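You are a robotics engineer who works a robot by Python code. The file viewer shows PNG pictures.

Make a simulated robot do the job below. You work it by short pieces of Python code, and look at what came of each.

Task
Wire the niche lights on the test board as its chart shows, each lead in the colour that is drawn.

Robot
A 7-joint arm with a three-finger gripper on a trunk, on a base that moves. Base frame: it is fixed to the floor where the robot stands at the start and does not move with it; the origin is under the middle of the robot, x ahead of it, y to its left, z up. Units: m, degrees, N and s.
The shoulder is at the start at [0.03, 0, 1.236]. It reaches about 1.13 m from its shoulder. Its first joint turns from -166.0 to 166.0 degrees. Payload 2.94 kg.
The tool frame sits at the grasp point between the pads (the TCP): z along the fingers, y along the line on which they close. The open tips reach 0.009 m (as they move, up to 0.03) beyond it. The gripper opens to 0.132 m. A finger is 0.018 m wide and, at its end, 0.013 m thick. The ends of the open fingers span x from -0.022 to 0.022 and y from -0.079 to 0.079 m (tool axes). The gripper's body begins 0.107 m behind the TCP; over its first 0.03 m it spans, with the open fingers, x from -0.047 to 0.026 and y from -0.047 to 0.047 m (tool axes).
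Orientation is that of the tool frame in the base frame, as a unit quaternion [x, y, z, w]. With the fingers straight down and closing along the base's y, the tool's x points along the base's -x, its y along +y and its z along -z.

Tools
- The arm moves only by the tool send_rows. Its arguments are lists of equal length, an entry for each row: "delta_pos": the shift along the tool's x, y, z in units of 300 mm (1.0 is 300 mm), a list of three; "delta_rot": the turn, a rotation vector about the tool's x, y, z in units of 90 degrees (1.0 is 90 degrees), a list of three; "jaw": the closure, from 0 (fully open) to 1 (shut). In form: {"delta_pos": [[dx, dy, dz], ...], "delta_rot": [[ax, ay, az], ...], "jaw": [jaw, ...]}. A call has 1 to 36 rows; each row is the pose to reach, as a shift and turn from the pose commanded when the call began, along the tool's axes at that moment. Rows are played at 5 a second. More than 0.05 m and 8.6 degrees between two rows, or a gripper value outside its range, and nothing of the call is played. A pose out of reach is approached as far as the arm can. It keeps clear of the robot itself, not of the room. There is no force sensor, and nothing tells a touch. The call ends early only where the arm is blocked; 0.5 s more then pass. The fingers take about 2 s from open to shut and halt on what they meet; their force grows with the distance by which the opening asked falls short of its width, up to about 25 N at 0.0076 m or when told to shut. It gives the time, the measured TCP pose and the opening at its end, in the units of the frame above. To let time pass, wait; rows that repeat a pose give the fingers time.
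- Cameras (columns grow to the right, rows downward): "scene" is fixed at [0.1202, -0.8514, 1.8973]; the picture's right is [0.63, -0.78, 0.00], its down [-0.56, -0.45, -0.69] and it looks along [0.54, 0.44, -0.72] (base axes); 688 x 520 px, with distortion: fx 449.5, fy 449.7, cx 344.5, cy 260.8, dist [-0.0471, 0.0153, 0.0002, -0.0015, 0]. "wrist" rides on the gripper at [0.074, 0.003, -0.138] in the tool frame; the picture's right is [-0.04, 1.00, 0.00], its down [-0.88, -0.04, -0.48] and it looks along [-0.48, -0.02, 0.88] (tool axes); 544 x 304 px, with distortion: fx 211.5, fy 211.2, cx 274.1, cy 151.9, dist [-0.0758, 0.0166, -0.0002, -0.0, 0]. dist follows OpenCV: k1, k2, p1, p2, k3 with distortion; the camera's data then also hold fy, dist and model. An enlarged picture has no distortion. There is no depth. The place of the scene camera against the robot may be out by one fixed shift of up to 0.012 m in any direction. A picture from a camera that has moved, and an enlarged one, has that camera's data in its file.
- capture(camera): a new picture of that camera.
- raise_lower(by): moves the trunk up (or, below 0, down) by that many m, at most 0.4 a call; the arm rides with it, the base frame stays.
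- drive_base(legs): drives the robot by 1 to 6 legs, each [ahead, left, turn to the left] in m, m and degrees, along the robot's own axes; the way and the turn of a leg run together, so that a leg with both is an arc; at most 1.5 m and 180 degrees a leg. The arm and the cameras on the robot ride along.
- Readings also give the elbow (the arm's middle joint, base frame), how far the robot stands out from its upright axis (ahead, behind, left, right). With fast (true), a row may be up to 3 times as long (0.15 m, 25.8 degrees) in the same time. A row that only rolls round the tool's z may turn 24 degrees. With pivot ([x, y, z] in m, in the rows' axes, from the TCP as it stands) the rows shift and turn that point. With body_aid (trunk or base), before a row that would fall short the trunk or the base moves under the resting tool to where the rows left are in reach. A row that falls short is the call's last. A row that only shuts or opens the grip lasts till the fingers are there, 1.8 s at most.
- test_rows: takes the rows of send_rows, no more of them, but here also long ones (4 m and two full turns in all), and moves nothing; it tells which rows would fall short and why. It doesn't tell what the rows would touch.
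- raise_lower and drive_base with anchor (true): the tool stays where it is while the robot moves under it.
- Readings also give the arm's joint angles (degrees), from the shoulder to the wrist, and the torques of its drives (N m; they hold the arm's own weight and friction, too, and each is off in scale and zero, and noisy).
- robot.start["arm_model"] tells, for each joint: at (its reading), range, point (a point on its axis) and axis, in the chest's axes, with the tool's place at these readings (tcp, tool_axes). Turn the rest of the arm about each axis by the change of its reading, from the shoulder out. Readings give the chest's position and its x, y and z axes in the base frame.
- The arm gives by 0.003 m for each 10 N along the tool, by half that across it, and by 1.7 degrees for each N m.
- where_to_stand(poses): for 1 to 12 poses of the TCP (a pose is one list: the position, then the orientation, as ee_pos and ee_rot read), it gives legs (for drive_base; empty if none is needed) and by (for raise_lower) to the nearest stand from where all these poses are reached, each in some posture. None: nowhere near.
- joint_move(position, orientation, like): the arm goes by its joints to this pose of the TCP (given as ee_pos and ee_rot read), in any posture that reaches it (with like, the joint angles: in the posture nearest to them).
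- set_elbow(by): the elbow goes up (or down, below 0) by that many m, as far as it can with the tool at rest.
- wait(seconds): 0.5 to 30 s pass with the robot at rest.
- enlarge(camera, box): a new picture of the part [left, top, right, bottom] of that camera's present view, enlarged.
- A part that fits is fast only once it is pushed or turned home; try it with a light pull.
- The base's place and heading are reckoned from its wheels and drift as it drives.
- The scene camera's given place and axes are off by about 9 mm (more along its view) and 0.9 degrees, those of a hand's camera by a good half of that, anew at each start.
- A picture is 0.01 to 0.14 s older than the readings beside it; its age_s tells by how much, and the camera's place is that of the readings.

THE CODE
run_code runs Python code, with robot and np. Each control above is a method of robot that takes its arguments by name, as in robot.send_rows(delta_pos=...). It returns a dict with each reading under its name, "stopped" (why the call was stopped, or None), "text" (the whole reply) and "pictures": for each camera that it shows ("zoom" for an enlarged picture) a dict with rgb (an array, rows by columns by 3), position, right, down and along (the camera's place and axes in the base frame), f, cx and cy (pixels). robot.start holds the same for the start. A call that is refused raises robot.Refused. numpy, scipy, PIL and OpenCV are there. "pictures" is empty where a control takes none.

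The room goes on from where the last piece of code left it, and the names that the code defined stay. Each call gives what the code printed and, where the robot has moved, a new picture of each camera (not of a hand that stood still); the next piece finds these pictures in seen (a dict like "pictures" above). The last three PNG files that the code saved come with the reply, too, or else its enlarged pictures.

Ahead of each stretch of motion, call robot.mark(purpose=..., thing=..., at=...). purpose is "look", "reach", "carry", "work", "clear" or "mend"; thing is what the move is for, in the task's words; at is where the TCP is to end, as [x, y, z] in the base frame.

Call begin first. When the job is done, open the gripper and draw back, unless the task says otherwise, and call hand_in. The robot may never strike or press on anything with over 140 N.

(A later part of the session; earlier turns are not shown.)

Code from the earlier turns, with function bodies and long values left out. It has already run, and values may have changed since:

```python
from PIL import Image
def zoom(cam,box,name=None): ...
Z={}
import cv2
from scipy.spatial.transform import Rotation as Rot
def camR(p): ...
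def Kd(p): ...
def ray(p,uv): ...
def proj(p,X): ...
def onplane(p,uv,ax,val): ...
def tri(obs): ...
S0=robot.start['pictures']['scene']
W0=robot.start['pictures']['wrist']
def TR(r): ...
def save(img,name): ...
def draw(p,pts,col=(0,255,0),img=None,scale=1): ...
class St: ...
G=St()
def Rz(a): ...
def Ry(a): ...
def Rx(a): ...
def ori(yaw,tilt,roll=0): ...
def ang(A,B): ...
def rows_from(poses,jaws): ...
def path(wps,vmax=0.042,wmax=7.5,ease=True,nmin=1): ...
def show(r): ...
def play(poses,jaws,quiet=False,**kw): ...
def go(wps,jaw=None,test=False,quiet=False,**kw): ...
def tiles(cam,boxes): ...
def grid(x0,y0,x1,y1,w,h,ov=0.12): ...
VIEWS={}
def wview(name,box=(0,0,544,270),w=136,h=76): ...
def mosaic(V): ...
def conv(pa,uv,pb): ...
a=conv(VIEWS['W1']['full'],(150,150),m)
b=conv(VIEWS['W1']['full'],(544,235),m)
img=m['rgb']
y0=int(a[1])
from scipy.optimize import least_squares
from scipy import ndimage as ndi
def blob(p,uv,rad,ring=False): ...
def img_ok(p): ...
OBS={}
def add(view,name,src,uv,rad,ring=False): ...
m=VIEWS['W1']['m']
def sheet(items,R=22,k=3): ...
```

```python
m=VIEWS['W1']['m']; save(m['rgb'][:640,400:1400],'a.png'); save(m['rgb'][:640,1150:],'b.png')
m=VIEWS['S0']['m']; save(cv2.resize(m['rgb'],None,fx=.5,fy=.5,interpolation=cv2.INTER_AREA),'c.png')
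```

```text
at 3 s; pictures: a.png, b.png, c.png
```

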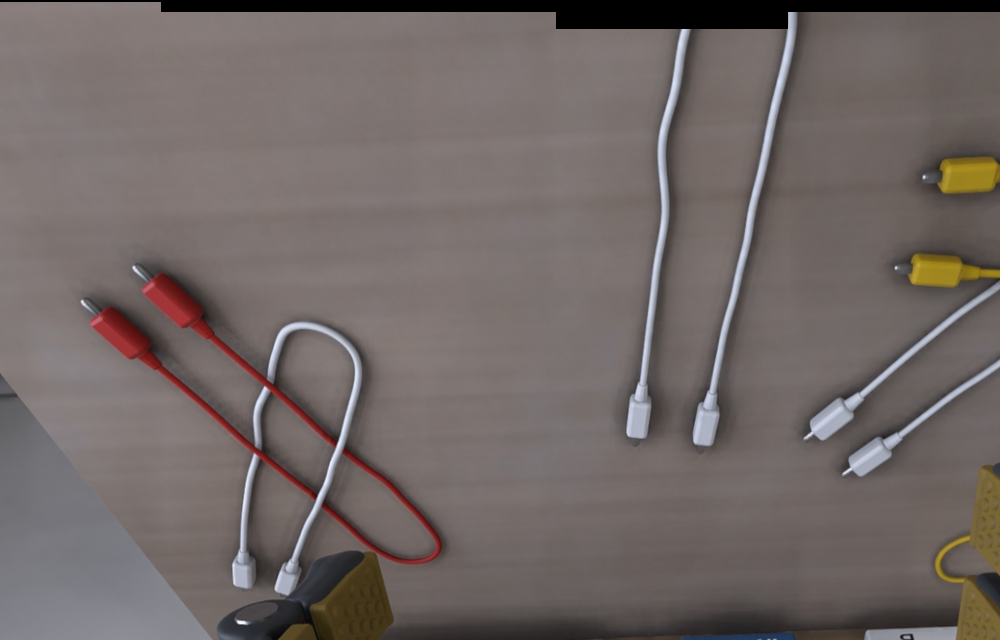

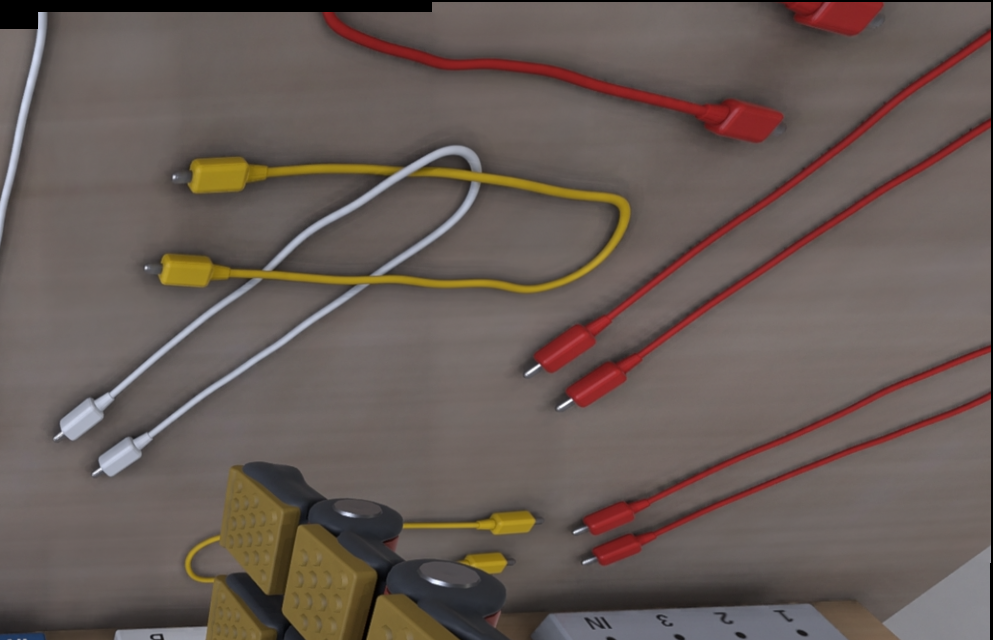

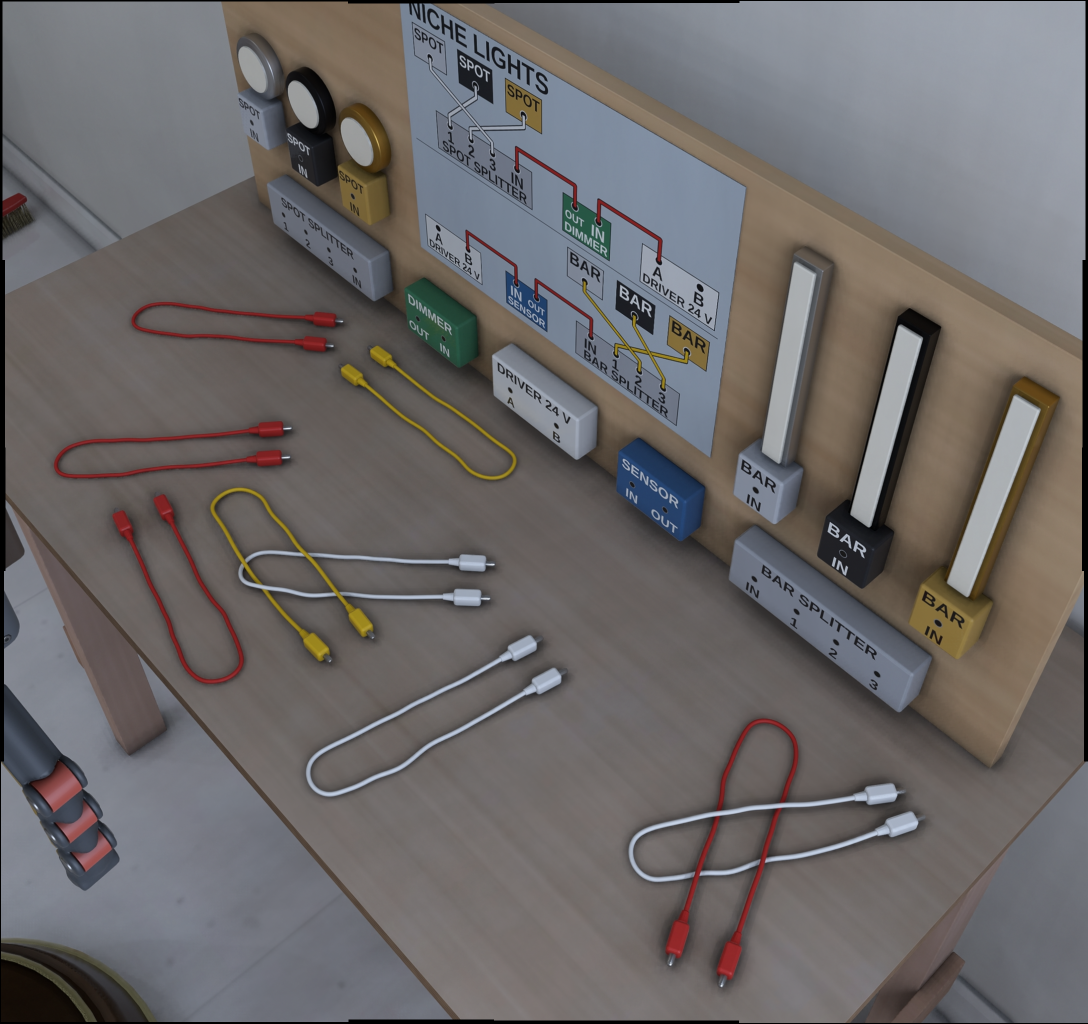

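```python
def cmask(img,col):
    f=img.astype(np.float32); r,g,b=f[...,0],f[...,1],f[...,2]
    if col=='r': return (r>1.55*g)&(r>1.55*b)&(r>45)
    if col=='y': return (b<0.55*g)&(r>70)&(g>0.62*r)
    return (b>r*1.01)&(b>105)
def plugc(p,uv,col,wpx):
    R=int(wpx*2.6); x,y=int(uv[0]),int(uv[1]); x0,y0=max(x-R,0),max(y-R,0)
    mk=ndi.binary_fill_holes(cmask(p['rgb'][y0:y+R,x0:x+R],col)).astype(np.uint8)
    k=int(wpx*0.72)|1
    o=cv2.morphologyEx(mk,cv2.MORPH_OPEN,cv2.getStructuringElement(cv2.MORPH_ELLIPSE,(k,k)))
    lab,n=ndi.label(o); 
    cs=np.array(ndi.center_of_mass(o,lab,range(1,n+1)))[:,::-1]+[x0,y0]
    return cs[np.argmin(np.linalg.norm(cs-uv,axis=1))]
PS=dict(r4a=(678,936),r4b=(729,959),w3b=(903,824),w2a=(522,647),w2b=(546,681),w1a=(472,562),w1b=(467,597),y2a=(360,622),y2b=(316,646),r2a=(272,429),r2b=(269,458),r1a=(324,319),r1b=(314,344),y1b=(351,375),r3a=(163,506))
PW=dict(r4a=(574,299,44),r4b=(520,333,40),w3b=(643,572,22),w2a=(1106,426,24),w2b=(1038,416,24),w1a=(1270,457,25),w1b=(1231,418,26),y2a=(1336,270,32),y2b=(1368,175,35),r2a=(1746,384,28),r2b=(1714,349,28),r1a=(1766,549,22),r1b=(1759,517,22),y1b=(1663,522,21),r3a=(1898,121,40))
for n in PS:
    OBS[('S0',n)]=plugc(VIEWS['S0']['m'],2*np.array(PS[n]),n[0],30 if n[1] in '12' else 34)
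    OBS[('W1',n)]=plugc(VIEWS['W1']['m'],np.array(PW[n][:2]),n[0],PW[n][2])
m=VIEWS['W0']['m']
for n,(z,uv) in dict(r4a=('w3',(215,28)),r4b=('w3',(181,38)),w3b=('w3',(177,160)),w2a=('w3',(457,103)),w2b=('w3',(423,97)),w1a=('w4',(250,168)),w1b=('w4',(237,153)),y2a=('w4',(278,107)),y2b=('w4',(288,82))).items():
    OBS[('W0',n)]=plugc(m,conv(Z[z],uv,m),n[0],20)
save(sheet([(VIEWS[v]['m'],u,v+n) for (v,n),u in OBS.items() if n[0] in 'rwy'],R=45,k=1),'a.png')

def corr(p,x):
    q=dict(p); R=camR(p); q['position']=np.array(p['position'])+R@x[:3]; R2=R@Rot.from_rotvec(x[3:6]).as_matrix()
    q['right'],q['down'],q['along']=R2.T; return q
def pj(q,X):
    c=(X-q['position'])@np.array([q['right'],q['down'],q['along']]).T
    return np.array([q['f']*c[0]/c[2]+q['cx'],q['f']*c[1]/c[2]+q['cy']])
CAL=dict(scene=np.zeros(6),wrist=np.zeros(6)); PT={}
def bundle(sig_p=0.0006,sig_r=0.001,verbose=True):
    names=sorted({n for v,n in OBS if sum((w,n) in OBS for w in VIEWS)>=2}); wv=[v for v in VIEWS if v[0]=='W' and any(k[0]==v for k in OBS)]
    X0=[PT[n] if n in PT else tri([(VIEWS[v]['m'],OBS[(v,n)]) for v in VIEWS if (v,n) in OBS])[0] for n in names]
    x0=np.r_[CAL['scene'],CAL['wrist'],np.zeros(6*len(wv)),np.ravel(X0)]
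    ob=[(v,names.index(n),u,n) for (v,n),u in OBS.items() if n in names]
    def cams(x):
        C={v:corr(VIEWS[v]['m'],x[:6]) for v in VIEWS if v[0]=='S'}
        for i,v in enumerate(wv): C[v]=corr(corr(VIEWS[v]['m'],x[6:12]),x[12+6*i:18+6*i])
        return C
    def res(x):
        C=cams(x); X=x[12+6*len(wv):].reshape(-1,3)
        r=[(pj(C[v],X[i])-u)/(0.4 if n[0].isupper() else 1.5) for v,i,u,n in ob]
        zs=np.array([X[i,2] for i,n in enumerate(names) if n[0] in 'rwy'])
        return np.r_[np.ravel(r),x[:3]/0.012,x[3:6]/0.016,x[6:9]/0.004,x[9:12]/0.008,np.ravel(x[12:12+6*len(wv)].reshape(-1,6)/([sig_p]*3+[sig_r]*3)),(zs-zs.mean())/0.001]
    s=least_squares(res,x0,loss='soft_l1',f_scale=2,x_scale=0.001)
    x=s.x; CAL['scene']=x[:6]; CAL['wrist']=x[6:12]; X=x[12+6*len(wv):].reshape(-1,3)
    cov=np.linalg.inv(s.jac.T@s.jac); sd=np.sqrt(np.diag(cov))
    for n,v in zip(names,X): PT[n]=v
    C=cams(x)
    for v in C: VIEWS[v]['c']=C[v]
    if verbose:
        print('cost',s.cost,len(s.fun)); print('scene',x[:3],np.degrees(x[3:6]),sd[:3]); print('wrist',x[6:9],np.degrees(x[9:12]),sd[6:9],np.degrees(sd[9:12]))
        for i,v in enumerate(wv): print(v,x[12+6*i:15+6*i],np.degrees(x[15+6*i:18+6*i]))
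        print('bad',[(v,n,np.round(pj(C[v],X[i])-u,1)) for v,i,u,n in ob if np.linalg.norm(pj(C[v],X[i])-u)>(1.2 if n[0].isupper() else 3)])
    return names,sd[12+6*len(wv):].reshape(-1,3)
names,sd=bundle()
for n,s in zip(names,sd): print(n,PT[n],s)
```

```text
cost 11.276983371990664 199
scene [-0.0006  0.0297  0.0109] [-0.7944 -0.5544 -1.1969] [0.0042 0.005  0.0041]
wrist [-0.0002  0.001  -0.0053] [-0.346  -0.3135  0.6674] [0.0038 0.0039 0.0042] [0.2435 0.1407 0.1801]
W0 [-0.0003  0.0002 -0.    ] [-0.0194 -0.0268  0.0754]
W1 [ 0.0002 -0.0001 -0.0001] [ 0.0142  0.0219 -0.0621]
bad []
BG [ 0.7844 -0.6905  1.0106] [0.0042 0.0042 0.0051]
BK [ 0.7955 -0.5959  1.011 ] [0.0042 0.0042 0.0051]
BS1 [ 0.7993 -0.5659  0.9006] [0.0046 0.0042 0.0055]
BS2 [ 0.794  -0.6107  0.9005] [0.0046 0.0042 0.0055]
BS3 [ 0.7887 -0.6555  0.9004] [0.0045 0.0043 0.0055]
BSIN [ 0.8052 -0.5161  0.9008] [0.0046 0.0042 0.0055]
BSi [ 0.8064 -0.5013  1.0112] [0.0043 0.0042 0.005 ]
DRA [ 0.8442 -0.1825  0.9018] [0.005  0.0046 0.0055]
DRB [ 0.8361 -0.2522  0.9015] [0.0049 0.0045 0.0055]
SEIN [ 0.8234 -0.3598  0.9012] [0.0047 0.0043 0.0055]
SEOUT [ 0.8182 -0.4036  0.9011] [0.0047 0.0043 0.0055]
SG [0.873  0.0663 1.0126] [0.0051 0.0053 0.0051]
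SK [0.884  0.1608 1.0129] [0.0053 0.0056 0.0052]
SS1 [0.8917 0.2209 0.9025] [0.0058 0.006  0.0057]
SS2 [0.8866 0.1763 0.9023] [0.0057 0.0059 0.0057]
SS3 [0.8813 0.1314 0.9022] [0.0056 0.0057 0.0056]
SSIN [0.8753 0.0815 0.9022] [0.0055 0.0055 0.0056]
r1a [0.8291 0.0927 0.8527] [0.0062 0.0059 0.0058]
r1b [0.7933 0.0704 0.8527] [0.006  0.0058 0.0058]
r2a [0.6711 0.0055 0.8527] [0.0054 0.0055 0.0058]
r2b [ 0.6417 -0.0247  0.8526] [0.0053 0.0053 0.0058]
r3a [0.5285 0.002  0.8526] [0.0052 0.0055 0.0058]
r4a [ 0.509  -0.6539  0.8526] [0.0047 0.0041 0.0057]
r4b [ 0.5216 -0.6943  0.8522] [0.0046 0.0041 0.0057]
w1a [ 0.678  -0.2797  0.8527] [0.0051 0.0044 0.0057]
w1b [ 0.644  -0.3042  0.8526] [0.005  0.0044 0.0057]
w2a [ 0.6344 -0.3821  0.8525] [0.0049 0.0042 0.0057]
w2b [ 0.6218 -0.4223  0.8526] [0.0048 0.0042 0.0057]
w3b [ 0.7061 -0.7376  0.8529] [0.0048 0.0043 0.0057]
y1b [0.786  0.0002 0.8526] [0.0058 0.0055 0.0058]
y2a [ 0.5588 -0.2476  0.8528] [0.0049 0.0045 0.0058]
y2b [ 0.513  -0.2364  0.8527] [0.0048 0.0045 0.0058]
at 3 s; pictures: a.png
```

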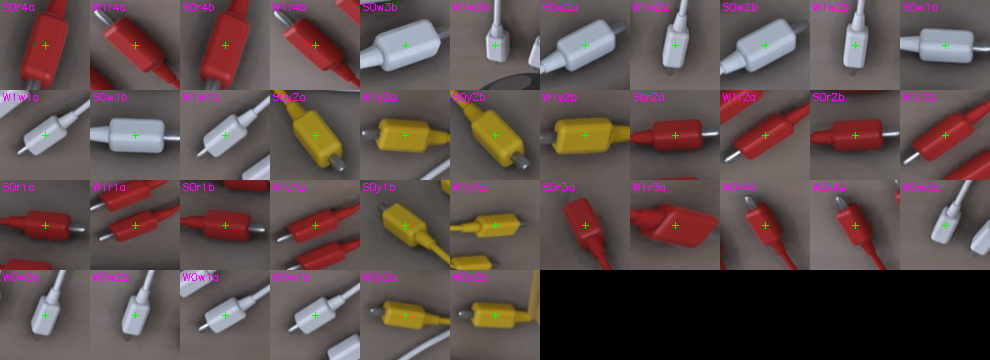

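```python
def rect(q,o,ex,ey,W,H,s):
    # picture on the plane through o; pixel (W/2,H/2)=o; ex to the right, ey downward; s m per pixel
    R=np.array([q['right'],q['down'],q['along']]); K=np.array([[q['f'],0,q['cx']],[0,q['f'],q['cy']],[0,0,1]])
    ex=np.array(ex,float);ey=np.array(ey,float)
    o0=np.array(o)-ex*s*W/2-ey*s*H/2
    Hm=K@R@np.c_[ex*s,ey*s,o0-q['position']]
    return cv2.warpPerspective(q['rgb'],Hm,(W,H),flags=cv2.INTER_CUBIC|cv2.WARP_INVERSE_MAP)
ZP=0.8526
def topmap(q,c=(0.66,-0.2),W=1300,H=620,s=0.001,z=None):
    im=rect(q,[c[0],c[1],ZP if z is None else z],[0,-1,0],[-1,0,0],W,H,s)
    for y in np.arange(-1.0,0.7,0.1):
        u=int(round(W/2-(y-c[1])/s)); 
        if 0<=u<W: cv2.line(im,(u,0),(u,8),(0,255,0),1); cv2.putText(im,'%.1f'%y,(u-14,20),0,0.4,(0,255,0),1)
    for x in np.arange(0.2,1.1,0.1):
        v=int(round(H/2-(x-c[0])/s))
        if 0<=v<H:
            cv2.line(im,(0,v),(8,v),(0,255,0),1); cv2.putText(im,'%.1f'%x,(10,v+4),0,0.4,(0,255,0),1)
            for y in np.arange(-1.0,0.7,0.1): cv2.drawMarker(im,(int(round(W/2-(y-c[1])/s)),v),(0,255,0),0,5,1)
    return im
save(topmap(corr(S0,CAL['scene'])|{'rgb':cv2.undistort(S0['rgb'],*Kd(S0))}) //1,'a.png')
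tm=topmap(VIEWS['S0']['c']); a=np.array(Image.open('a.png')); mk=rect(dict(VIEWS['S0']['c'],rgb=np.full(VIEWS['S0']['c']['rgb'].shape[:2],255,np.uint8)),[0.66,-0.2,ZP],[0,-1,0],[-1,0,0],1300,620,0.001)
a[ndi.binary_erosion(mk>250,iterations=4)]=tm[ndi.binary_erosion(mk>250,iterations=4)]; save(a,'a.png')
ims=[]
for n,yaw in (('w2a',-17),('r4a',-160),('y2b',-100)):
    d=Rz(yaw)[:,0]; l=Rz(yaw)[:,1]
    ims.append(np.vstack([rect(VIEWS[v]['c'],PT[n],d,-l,400,200,0.0002) for v in ('S0','W1')]))
im=np.hstack(ims)
for x in range(0,1200,50):
    for y in (100,300): cv2.drawMarker(im,(x,y),(0,255,0),0,5,1)
save(im,'b.png')
```

```text
at 3 s; pictures: a.png, b.png
```

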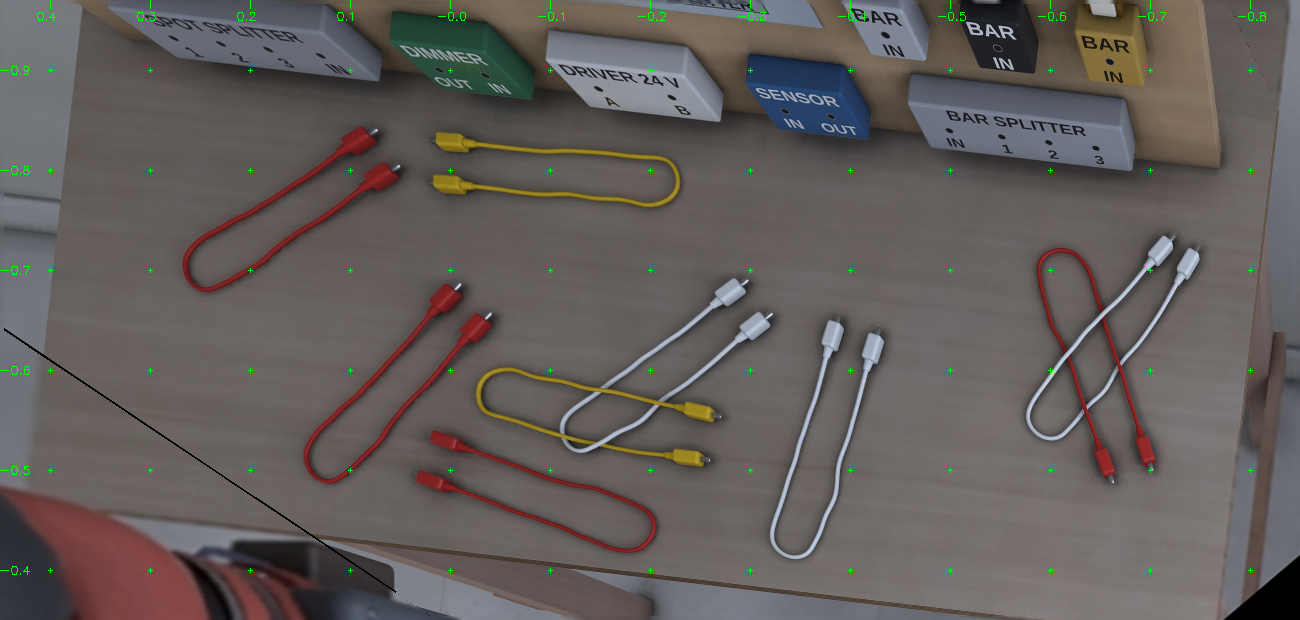

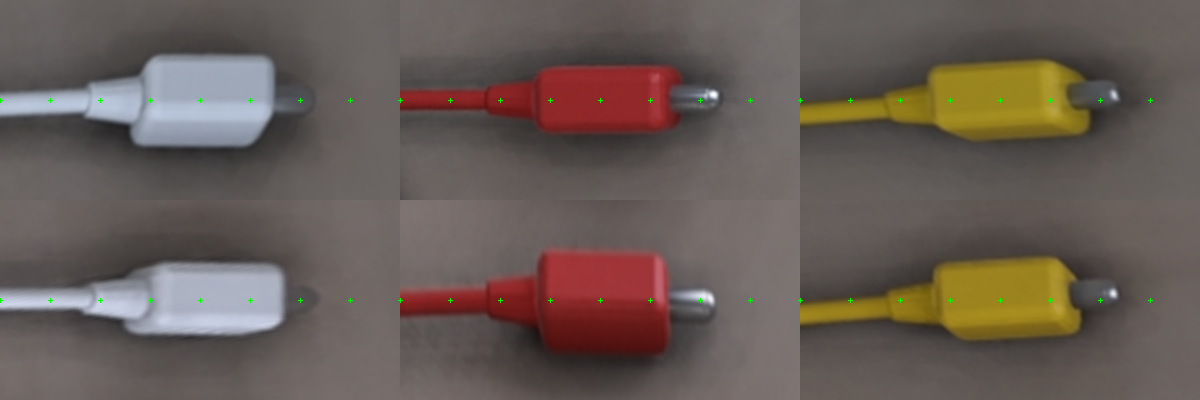

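```python
def pq(p,R): return list(map(float,p))+list(map(float,Rot.from_matrix(R).as_quat()))
poses=[pq([0.766,-0.653,0.92],ori(-6.7,12)),pq([0.762,-0.688,1.03],ori(-6.7,12)),pq([0.87,0.224,0.92],ori(-6.7,12)),pq([0.873,0.258,1.03],ori(-6.7,12)),pq([0.70,-0.735,0.87],ori(-33,12)),pq([0.53,-0.69,0.87],ori(-163,12)),pq([0.49,0.01,0.87],ori(70,12))]
print(robot.where_to_stand(poses=poses)['text'])
AM=robot.start['arm_model']
def fk(q,r=None):
    T=np.eye(4); pts=[]
    for i in range(7):
        a=np.array(AM['axis'][i]);a=a/np.linalg.norm(a);p=np.array(AM['point'][i]); Ri=Rot.from_rotvec(a*np.radians(q[i]-AM['at'][i])).as_matrix()
        pts.append(T[:3,:3]@p+T[:3,3]); Ti=np.eye(4);Ti[:3,:3]=Ri;Ti[:3,3]=p-Ri@p; T=T@Ti
    P=T[:3,:3]@np.array(AM['tcp'])+T[:3,3]; R=T[:3,:3]@np.array(AM['tool_axes']).T
    if r is not None:
        C=np.array(r['chest axes']).T; c=np.array(r['chest position']); return c+C@P,C@R,[c+C@x for x in pts]
    return P,R,pts
P,R,_=fk(G.last['joint angles'],G.last); print(P,G.last['ee_pos'],ang(R,TR(G.last)[1]),ang(G.R,TR(G.last)[1])); print(G.last['text'])
```

```text
legs: [[0.225, -0.15, 0.0]]
by: 0.1
[ 0.467  -0.3759  1.1419] [0.4677, -0.3771, 1.1398] 0.09880335529295864 0.18168545477229572
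time: 3.4
ee_pos: [0.4677, -0.3771, 1.1398]
ee_rot: [0.051, 0.984, -0.009, 0.172]
gripper_width: 0.1319
joint angles: [46.8, 4.5, 24.9, 101.5, 22.3, 35.9, -57.6]
joint torques: [4.08, -20.96, -21.56, -13.5, 0.14, -0.25, 0.09]
elbow: [0.1421, -0.1211, 1.6328]
joints allow a turn about the tool's z of: [230.0, -110.0]
trunk travel left (down, up): [-0.3, 0.24]
robot x, y, heading: [0.001, 0.0003, -0.0]
stands out: [0.5, 0.27, 0.271, 0.463]
chest position: [0.0041, -0.0022, 1.2349]
chest axes: [[1.0, 0.0, -0.003], [0.0, 1.0, 0.0015], [0.003, -0.0015, 1.0]]
at 3 s; pictures: scene, wrist
```

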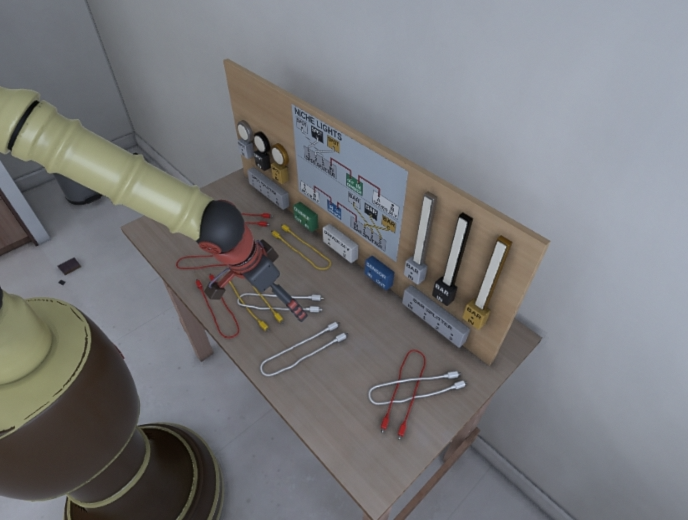

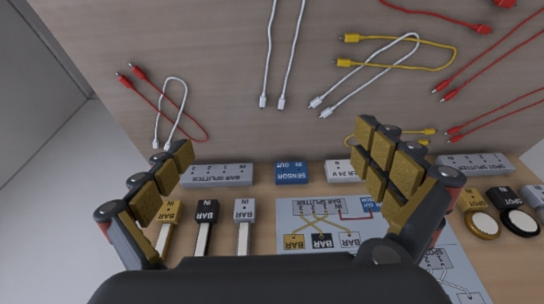

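```python
for sh in ([0.08,-0.15,0],):
    for ps in poses:
        p=np.array(ps[:3])-sh; R=Rot.from_quat(ps[3:]).as_matrix()
        w=p-0.268*R[:,2]; print(np.round(ps[:3],2),round(np.linalg.norm(w-[0.03,0,1.236]),3),end=' ')
        go([(p,R)],test=True)
save(np.zeros((4,4,3),np.uint8),'a.png')
```

```text
[ 0.77 -0.65  0.92] 0.781 10 rows: every row is in reach
[ 0.76 -0.69  1.03] 0.801 9 rows: every row is in reach
[0.87 0.22 0.92] 0.803 22 rows: every row is in reach
[0.87 0.26 1.03] 0.822 23 rows: every row is in reach
[ 0.7  -0.74  0.87] 0.783 11 rows: every row is in reach
[ 0.53 -0.69  0.87] 0.713 23 rows: every row is in reach
[0.49 0.01 0.87] 0.391 17 rows: every row is in reach
at 3 s; pictures: scene, wrist
```

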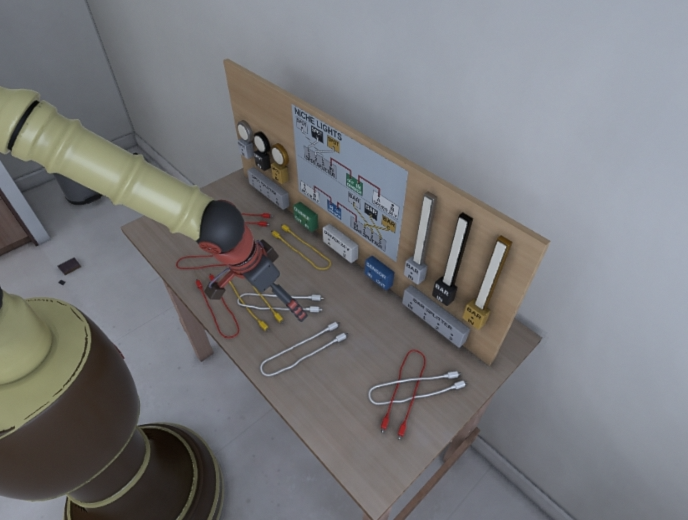

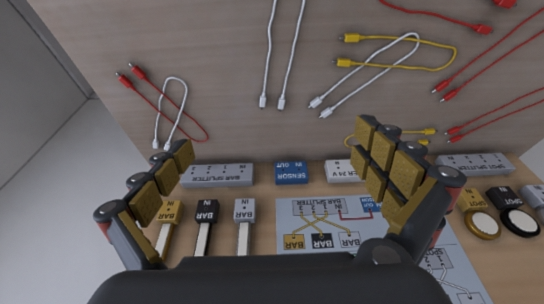

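```python
robot.mark(purpose='reach',thing='white lead',at=[0.61,-0.42,0.875])
r=robot.drive_base(legs=[[0.075,-0.15,0]],anchor=True); print(r['text']); G.last=r; G.p,G.R=TR(r)
wview('W2')
r=go([([0.585,-0.41,0.97],ori(-15,12))],jaw=0.75)
print(r['text'])
wview('W3')
save(VIEWS['W2']['full']['rgb'],'a.png')
```

```text
time: 7.3
ee_pos: [0.4688, -0.3805, 1.1405]
ee_rot: [0.05, 0.984, -0.008, 0.17]
gripper_width: 0.1319
joint angles: [38.8, -15.4, 27.7, 123.4, 22.2, 29.2, -50.9]
joint torques: [3.78, -10.91, -17.07, -13.25, 0.2, -0.45, 0.05]
elbow: [0.1277, -0.1728, 1.6591]
trunk travel left (down, up): [-0.3, 0.24]
robot x, y, heading: [0.0775, -0.1548, 0.1]
stands out: [0.425, 0.291, 0.272, 0.313]
chest position: [0.0775, -0.1539, 1.2355]
chest axes: [[1.0, 0.0008, -0.0021], [-0.0008, 1.0, 0.0006], [0.0021, -0.0006, 1.0]]
t 9.1 pos [0.586, -0.4104, 0.9705] w 0.0329 q [29.8, 15.0, 31.5, 104.4, 10.7, 17.6, -24.7] stop None
time: 9.1
ee_pos: [0.586, -0.4104, 0.9705]
ee_rot: [0.13, 0.986, -0.013, 0.103]
gripper_width: 0.0329
joint angles: [29.8, 15.0, 31.5, 104.4, 10.7, 17.6, -24.7]
joint torques: [3.99, -24.5, -20.59, -9.68, -0.13, -0.47, 0.04]
elbow: [0.3202, -0.2803, 1.5771]
joints allow a turn about the tool's z of: [190.0, -150.0]
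trunk travel left (down, up): [-0.3, 0.24]
robot x, y, heading: [0.0774, -0.1547, 0.1]
stands out: [0.545, 0.291, 0.271, 0.307]
chest position: [0.0797, -0.1554, 1.2347]
chest axes: [[1.0, 0.0008, -0.0041], [-0.0008, 1.0, 0.0011], [0.0041, -0.0011, 1.0]]
at 9 s; pictures: scene, wrist, a.png
```

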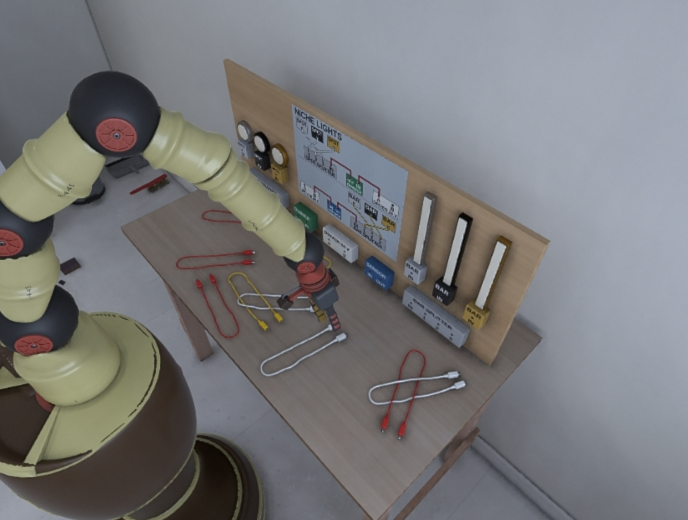

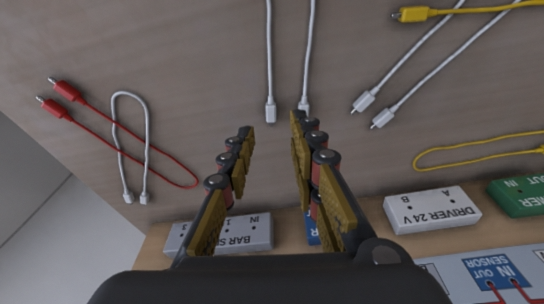

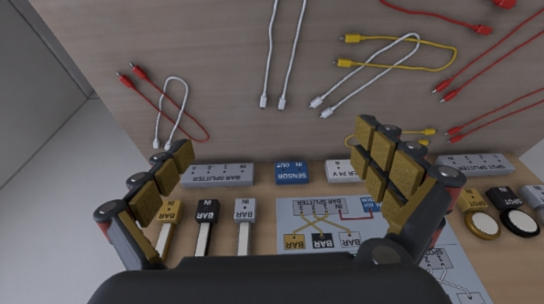

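```python
for k in ('W2','W3'): VIEWS[k]['m']=mosaic(VIEWS[k])
Z['f1']=zoom('wrist',[220,90,330,152])
Z['f2']=zoom('scene',[270,255,380,345])
Z['f3']=zoom('wrist',[150,90,400,270])
```

```text
at 9 s; pictures: 137_zoom.png, 138_zoom.png, 139_zoom.png
```

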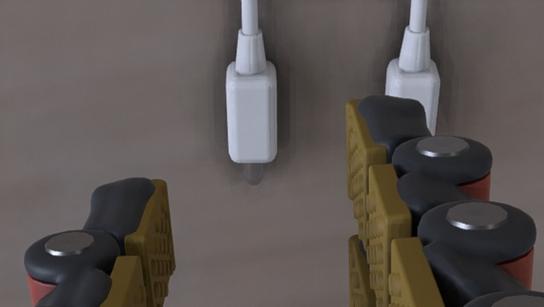

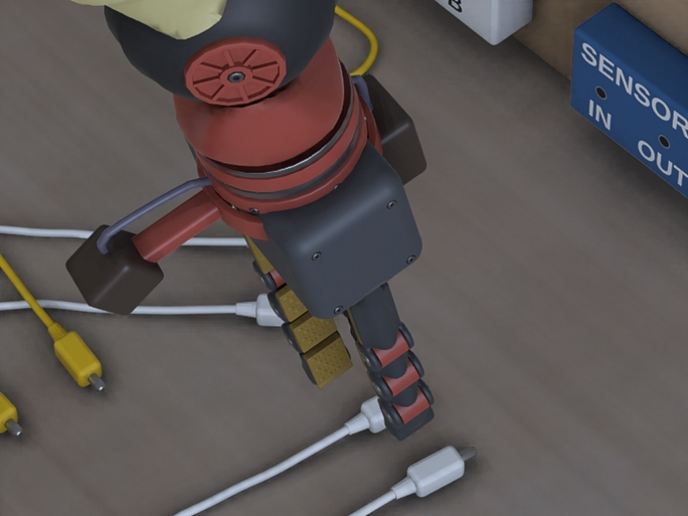

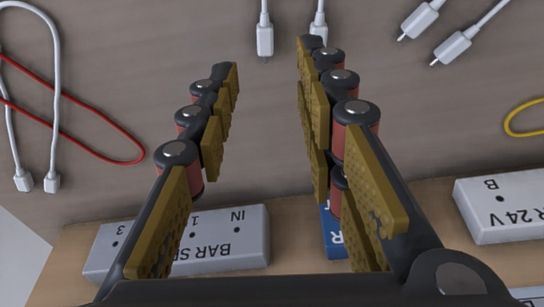

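```python
def shiftcam(q,b):
    q=dict(q); R=Rz(np.degrees(b[2])); c=np.array([0.6,-0.3,0])
    q['position']=R@(q['position']-c)+c+[b[0],b[1],0]
    for k in ('right','down','along'): q[k]=R@q[k]
    return q
CAL['base']=np.zeros(3)
def bundle(sig_p=0.0006,sig_r=0.001,verbose=True):
    names=sorted({n for v,n in OBS if sum((w,n) in OBS for w in VIEWS)>=2}); wv=[v for v in VIEWS if v[0]=='W' and any(k[0]==v for k in OBS)]
    X0=[PT[n] if n in PT else tri([(VIEWS[v]['c'],OBS[(v,n)]) for v in VIEWS if (v,n) in OBS])[0] for n in names]
    N0=15; N1=N0+6*len(wv)
    x0=np.r_[CAL['scene'],CAL['wrist'],CAL['base'],np.zeros(6*len(wv)),np.ravel(X0)]
    ob=[(v,names.index(n),u,n) for (v,n),u in OBS.items() if n in names]
    def cams(x):
        C={v:corr(VIEWS[v]['m'],x[:6]) for v in VIEWS if v[0]=='S' and 'm' in VIEWS[v]}
        for i,v in enumerate(wv):
            C[v]=corr(corr(VIEWS[v]['m'],x[6:12]),x[N0+6*i:N0+6+6*i])
            if v in('W0','W1'): C[v]=shiftcam(C[v],x[12:15])
        return C
    def res(x):
        C=cams(x); X=x[N1:].reshape(-1,3)
        r=[(pj(C[v],X[i])-u)/(0.5 if n[0].isupper() else 1.5) for v,i,u,n in ob]
        zs=np.array([X[i,2] for i,n in enumerate(names) if n[0] in 'rwy'])
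        return np.r_[np.ravel(r),x[:3]/0.015,x[3:6]/0.016,x[6:9]/0.004,x[9:12]/0.008,x[12:15]/0.01,np.ravel(x[N0:N1].reshape(-1,6)/([sig_p]*3+[sig_r]*3)),(zs-zs.mean())/0.001]
    s=least_squares(res,x0,loss='soft_l1',f_scale=2,x_scale=0.001,max_nfev=40)
    x=s.x; CAL['scene']=x[:6]; CAL['wrist']=x[6:12]; CAL['base']=x[12:15]; X=x[N1:].reshape(-1,3)
    cov=np.linalg.inv(s.jac.T@s.jac); sd=np.sqrt(np.diag(cov))
    for n,v in zip(names,X): PT[n]=v
    C=cams(x)
    for v in C: VIEWS[v]['c']=C[v]
    if verbose:
        print('cost',s.cost,len(s.fun)); print('scene',x[:3],np.degrees(x[3:6]),sd[:3]); print('wrist',x[6:9],np.degrees(x[9:12]),sd[6:9],np.degrees(sd[9:12])); print('base',x[12:15])
        for i,v in enumerate(wv): print(v,x[N0+6*i:N0+3+6*i],np.degrees(x[N0+3+6*i:N0+6+6*i]))
        print('bad',[(v,n,np.round(pj(C[v],X[i])-u,1)) for v,i,u,n in ob if np.linalg.norm(pj(C[v],X[i])-u)>(1.5 if n[0].isupper() else 4)])
    return names,sd[N1:].reshape(-1,3)
for v in ('W2','W3'): VIEWS[v]['c']=corr(VIEWS[v]['m'],CAL['wrist'])
def inview(q,X,mg=30):
    u=pj(q,X); h,w=q['rgb'].shape[:2]; return mg<u[0]<w-mg and mg<u[1]<h-mg and (X-q['position'])@q['along']>0
save(sheet([(VIEWS[v]['m'],pj(VIEWS[v]['c'],PT[n]),v+n) for v in ('W2','W3') for n in PT if inview(VIEWS[v]['c'],PT[n])],R=45,k=1),'a.png')
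```

```text
at 9 s; pictures: a.png
```

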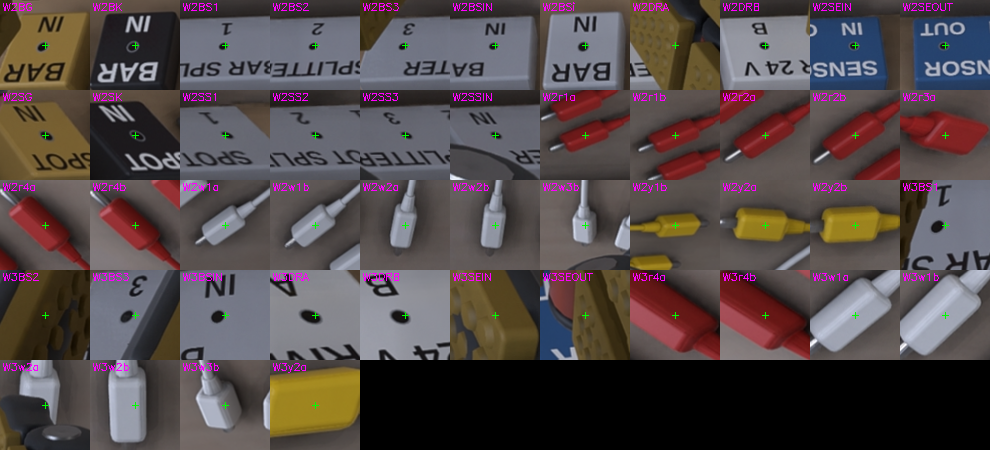

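```python
def autoadd(v,ns):
    q=VIEWS[v]['c']
    for n in ns:
        u=pj(q,PT[n]); dep=(PT[n]-q['position'])@q['along']
        if n[0].isupper():
            rad=0.0032*q['f']/dep
            u=blob(q,u,rad*1.5,n in('BK','SK')); OBS[(v,n)]=blob(q,u,rad*1.1,n in('BK','SK'))
        else: OBS[(v,n)]=plugc(q,u,n[0],0.013*q['f']/dep)
autoadd('W2','BG BK BS1 BS2 BS3 BSIN BSi DRB SEIN SEOUT SG SK SS1 SS2 SS3 SSIN r1a r1b r2a r2b r4a r4b w1a w1b w2a w2b w3b y1b y2a y2b'.split())
autoadd('W3','BS1 BS3 BSIN DRA DRB r4a r4b w1a w1b w2b w3b y2a'.split())
names,sd=bundle()
for n in ('w2a','w2b','BS3','SS1','SEIN'): print(n,PT[n],sd[names.index(n)])
cs=corr(Z['f2'],CAL['scene']); cw=corr(Z['f1'],CAL['wrist']); p,R=TR(G.last)
# pad corner of the rear finger (x=+22 mm side, at the tip) seen by both cameras
X,e=tri([(cs,(318,388)),(cw,(346,103))]); print(R.T@(X-p),e)
def intool(q,uv,ax,val,p,R):
    o,v=ray(q,uv); o=R.T@(o-p); v=R.T@v; return o+v*(val-o[ax])/v[ax]
print('rear finger tip corner',intool(cw,(346,103),0,0.022,p,R),'thumb',intool(cw,(167,181),0,0.009,p,R))
print('rear finger pad top',intool(cw,(366,148),0,0.022,p,R),'thumb',intool(cw,(141,236),0,0.009,p,R))
print('front finger tip',intool(cw,(349,237),0,-0.004,p,R),'thumb front',intool(cw,(175,265),0,-0.009,p,R),'rear f inner',intool(cw,(347,197),0,0.004,p,R))
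print('scene:',intool(cs,(318,388),1,0.0165,p,R),intool(cs,(351,364),1,0.0165,p,R))
Z['f4']=zoom('scene',[305,300,355,340])
```

```text
cost 190.22586369983333 298
scene [-0.0007  0.0282  0.0091] [-0.9242 -0.5517 -1.2091] [0.0041 0.0039 0.0033]
wrist [-0.0009  0.0016 -0.0065] [-0.3192 -0.3365  0.6103] [0.0037 0.0026 0.0031] [0.1506 0.1232 0.1595]
base [-0.0012 -0.0017 -0.0002]
W0 [-0.0002  0.0003 -0.    ] [-0.0298 -0.0333  0.0713]
W1 [ 0.0001  0.0002 -0.0006] [ 0.0039  0.0213 -0.0771]
W2 [-0.0001 -0.0004  0.0004] [ 0.0081 -0.0613  0.0453]
W3 [ 0.0001 -0.0001  0.0001] [ 0.0123  0.0708 -0.032 ]
bad [('W3', 'BS3', array([-29.1, -13.8]))]
w2a [ 0.6312 -0.385   0.856 ] [0.0033 0.0037 0.0035]
w2b [ 0.6184 -0.425   0.8559] [0.0032 0.0036 0.0035]
BS3 [ 0.7859 -0.6573  0.9032] [0.0031 0.0035 0.0034]
SS1 [0.8875 0.2164 0.9046] [0.0045 0.0051 0.0036]
SEIN [ 0.8198 -0.3625  0.9039] [0.0034 0.0038 0.0034]
[0.0198 0.0133 0.0273] [0.0003, 0.0003]
rear finger tip corner [0.022  0.0129 0.0196] thumb [ 0.009  -0.0181  0.0223]
rear finger pad top [ 0.022   0.0143 -0.0019] thumb [ 0.009  -0.0203  0.    ]
front finger tip [-0.004   0.0132  0.0235] thumb front [-0.009  -0.0188  0.0259] rear f inner [0.004  0.0129 0.0229]
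scene: [0.0193 0.0165 0.0331] [0.0013 0.0165 0.0325]
at 9 s; pictures: 140_zoom.png
```

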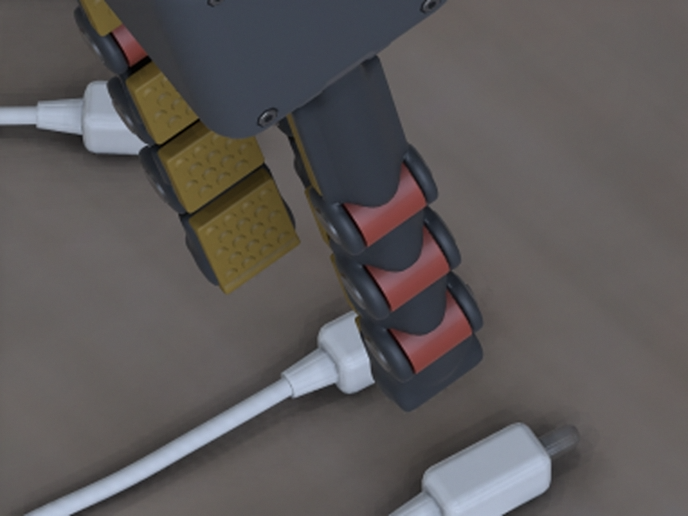

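```python
del OBS[('W3','BS3')]
Z['f5']=zoom('wrist',[225,104,315,155])
def crop(q,x0,y0,w,h,k):
    M=np.array([[k,0,-k*x0],[0,k,-k*y0]],float); im=cv2.warpAffine(q['rgb'],M,(w*k,h*k),flags=cv2.INTER_CUBIC)
    im=np.clip((im/255.)**0.7*255*1.15,0,255).astype(np.uint8)
    for x in range((x0//20+1)*20,x0+w,20): cv2.line(im,((x-x0)*k,0),((x-x0)*k,6),(0,255,0)); cv2.putText(im,str(x),((x-x0)*k-12,17),0,0.35,(0,255,0))
    for y in range((y0//20+1)*20,y0+h,20): cv2.line(im,(0,(y-y0)*k),(6,(y-y0)*k),(0,255,0)); cv2.putText(im,str(y),(8,(y-y0)*k+4),0,0.35,(0,255,0))
    return im
def model_pts(w,zt): return {'Tr':[0.009,-w/2,zt],'Tf':[-0.009,-w/2,zt],'Rr':[0.022,w/2,zt],'Rf':[0.004,w/2,zt],'Fr':[-0.004,w/2,zt],'Ff':[-0.022,w/2,zt]}
cw=corr(Z['f5'],CAL['wrist'])
print({k:np.round(pj(cw,p+R@np.array(v)),1) for k,v in model_pts(0.0329,0.028).items()})
save(crop(cw,0,0,544,304,2),'a.png')
q=corr(VIEWS['W2']['m'],CAL['wrist']); p2,R2=VIEWS['W2']['pose']
print({k:np.round(pj(q,p2+R2@np.array(v)),1) for k,v in model_pts(0.132,0.009).items()})
save(np.hstack([crop(q,690,520,140,260,3),crop(q,1340,440,160,260,3)]),'b.png')
```

```text
{'Tr': array([189. , 119.6]), 'Tf': array([200.5, 230.7]), 'Rr': array([414.4,  19.7]), 'Rf': array([415.8, 139.7]), 'Fr': array([416.4, 189.5]), 'Ff': array([417.7, 294.4])}
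{'Tr': array([788.3, 541.3]), 'Tf': array([806.7, 611.8]), 'Rr': array([1398.4,  453.9]), 'Rf': array([1386.3,  533. ]), 'Fr': array([1381.3,  565.5]), 'Ff': array([1370.8,  633.7])}
at 9 s; pictures: a.png, b.png
```

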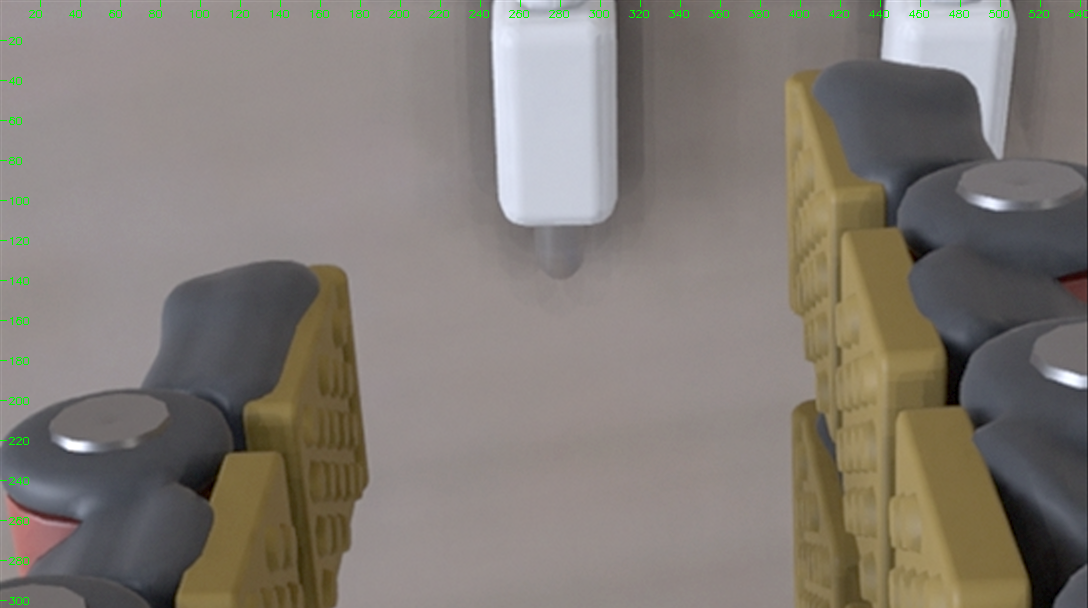

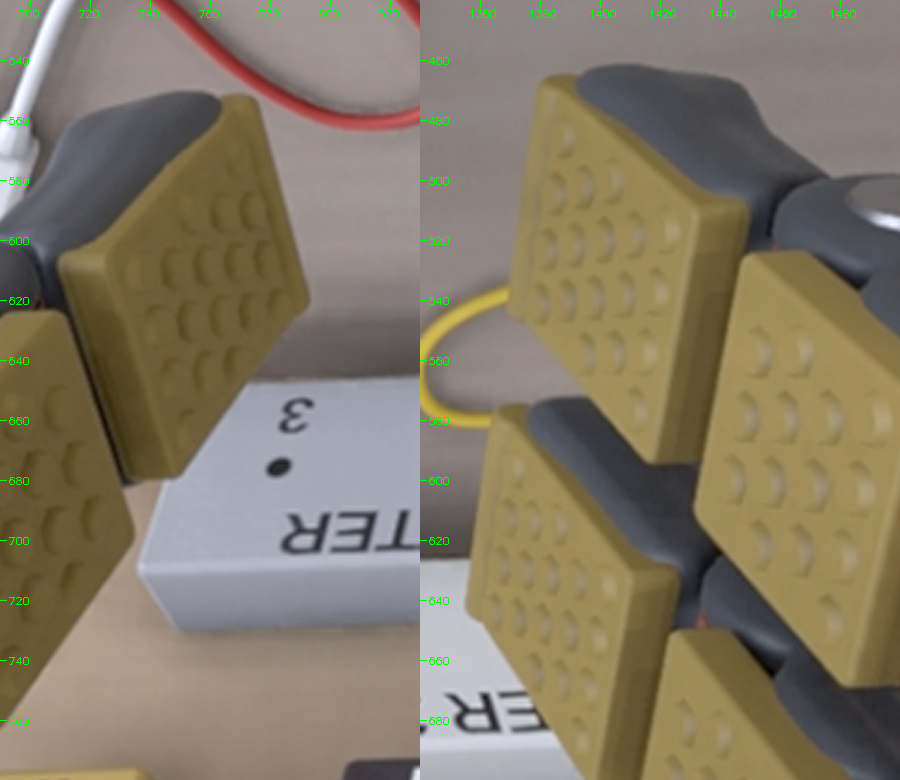

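```python
PADS=[(Z['f5'],VIEWS['W3']['pose'],0.0329,0,dict(Tr=(173,132),Tf=(185,243),Rr=(393,35.5),Rf=(394.5,155),Fr=(396,202)),1.5,'w'),
      (VIEWS['W2']['m'],VIEWS['W2']['pose'],0.1319,1,dict(Tr=(775,552),Tf=(793.7,622.7),Rr=(1380.3,464.3),Rf=(1369,545.3),Fr=(1366,574.3),Ff=(1355,643.7)),1.5,'w'),
      (Z['f4'],VIEWS['W3']['pose'],0.0329,0,dict(Rr=(226,295),Rf=(299,241)),4,'s')]
CAL['zt']=np.array([0.029,0.009])
def bundle(sig_p=0.0006,sig_r=0.001,verbose=True):
    names=sorted({n for v,n in OBS if sum((w,n) in OBS for w in VIEWS)>=2}); wv=[v for v in VIEWS if v[0]=='W' and any(k[0]==v for k in OBS)]
    X0=[PT[n] if n in PT else tri([(VIEWS[v]['c'],OBS[(v,n)]) for v in VIEWS if (v,n) in OBS])[0] for n in names]
    N0=17; N1=N0+6*len(wv)
    x0=np.r_[CAL['scene'],CAL['wrist'],CAL['base'],CAL['zt'],np.zeros(6*len(wv)),np.ravel(X0)]
    ob=[(v,names.index(n),u,n) for (v,n),u in OBS.items() if n in names]
    def cams(x):
        C={v:corr(VIEWS[v]['m'],x[:6]) for v in VIEWS if v[0]=='S' and 'm' in VIEWS[v]}
        for i,v in enumerate(wv):
            C[v]=corr(corr(VIEWS[v]['m'],x[6:12]),x[N0+6*i:N0+6+6*i])
            if v in('W0','W1'): C[v]=shiftcam(C[v],x[12:15])
        return C
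    def padres(x):
        o=[]
        for pic,(p,R),w,iz,obs,sg,kind in PADS:
            q=corr(pic,x[6:12] if kind=='w' else x[:6]); M=model_pts(w,x[15+iz])
            o+=[(pj(q,p+R@np.array(M[k]))-u)/sg for k,u in obs.items()]
        return np.ravel(o)
    def res(x):
        C=cams(x); X=x[N1:].reshape(-1,3)
        r=[(pj(C[v],X[i])-u)/(0.5 if n[0].isupper() else 1.5) for v,i,u,n in ob]
        zs=np.array([X[i,2] for i,n in enumerate(names) if n[0] in 'rwy'])
        return np.r_[np.ravel(r),padres(x),(x[15:17]-[0.029,0.009])/[0.002,0.001],x[:3]/0.015,x[3:6]/0.016,x[6:9]/0.004,x[9:12]/0.008,x[12:15]/0.01,np.ravel(x[N0:N1].reshape(-1,6)/([sig_p]*3+[sig_r]*3)),(zs-zs.mean())/0.001]
    s=least_squares(res,x0,loss='soft_l1',f_scale=2,x_scale=0.001,max_nfev=40)
    x=s.x; CAL['scene']=x[:6]; CAL['wrist']=x[6:12]; CAL['base']=x[12:15]; CAL['zt']=x[15:17]; X=x[N1:].reshape(-1,3)
    cov=np.linalg.inv(s.jac.T@s.jac); sd=np.sqrt(np.diag(cov))
    for n,v in zip(names,X): PT[n]=v
    C=cams(x)
    for v in C: VIEWS[v]['c']=C[v]
    if verbose:
        print('cost',s.cost,len(s.fun)); print('scene',x[:3],np.degrees(x[3:6]),sd[:3]); print('wrist',x[6:9],np.degrees(x[9:12]),sd[6:9],np.degrees(sd[9:12])); print('base',x[12:15],'zt',x[15:17],sd[15:17]); print('pads',np.round(padres(x),1))
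        for i,v in enumerate(wv): print(v,x[N0+6*i:N0+3+6*i],np.degrees(x[N0+3+6*i:N0+6+6*i]))
        print('bad',[(v,n,np.round(pj(C[v],X[i])-u,1)) for v,i,u,n in ob if np.linalg.norm(pj(C[v],X[i])-u)>(1.5 if n[0].isupper() else 4)])
    return names,sd[N1:].reshape(-1,3)
names,sd=bundle()
for n in ('w2a','w2b','BS3','SS1','SEIN'): print(n,PT[n],sd[names.index(n)])
```

```text
cost 32.122829381364255 324
scene [-0.0034  0.0289  0.0095] [-0.8807 -0.6019 -1.1892] [0.0029 0.0029 0.0022]
wrist [ 0.0019 -0.0007 -0.0079] [-0.308  -0.2906  0.6075] [0.0004 0.0006 0.0008] [0.121  0.1099 0.0966]
base [-0.001  -0.0017 -0.0005] zt [0.0292 0.0089] [0.0009 0.0009]
pads [-1.7  1.  -1.6 -0.3 -0.5 -0.   0.  -1.2 -0.3  0.1  1.7  0.1  1.7 -0.8  0.9  1.3  1.  -0.9 -0.1  1.2  0.8 -0.3 -0.2 -0.3  0.3 -0. ]
W0 [-0.0002  0.0003  0.0001] [-0.0238 -0.0327  0.071 ]
W1 [ 0.0001  0.0003 -0.0009] [-0.0027  0.0269 -0.0623]
W2 [-0.     -0.0002  0.0003] [-0.0037 -0.064   0.0696]
W3 [ 0.0001 -0.0002  0.0003] [ 0.0119  0.0593 -0.068 ]
bad []
w2a [ 0.6296 -0.3813  0.855 ] [0.0011 0.0007 0.0016]
w2b [ 0.6169 -0.4214  0.855 ] [0.0009 0.0006 0.0015]
BS3 [ 0.784  -0.654   0.9024] [0.0012 0.0009 0.0014]
SS1 [0.8861 0.2209 0.9041] [0.0022 0.0024 0.0019]
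SEIN [ 0.8183 -0.3588  0.9032] [0.0011 0.0008 0.0014]
at 9 s; pictures: none, as the robot has not moved
```

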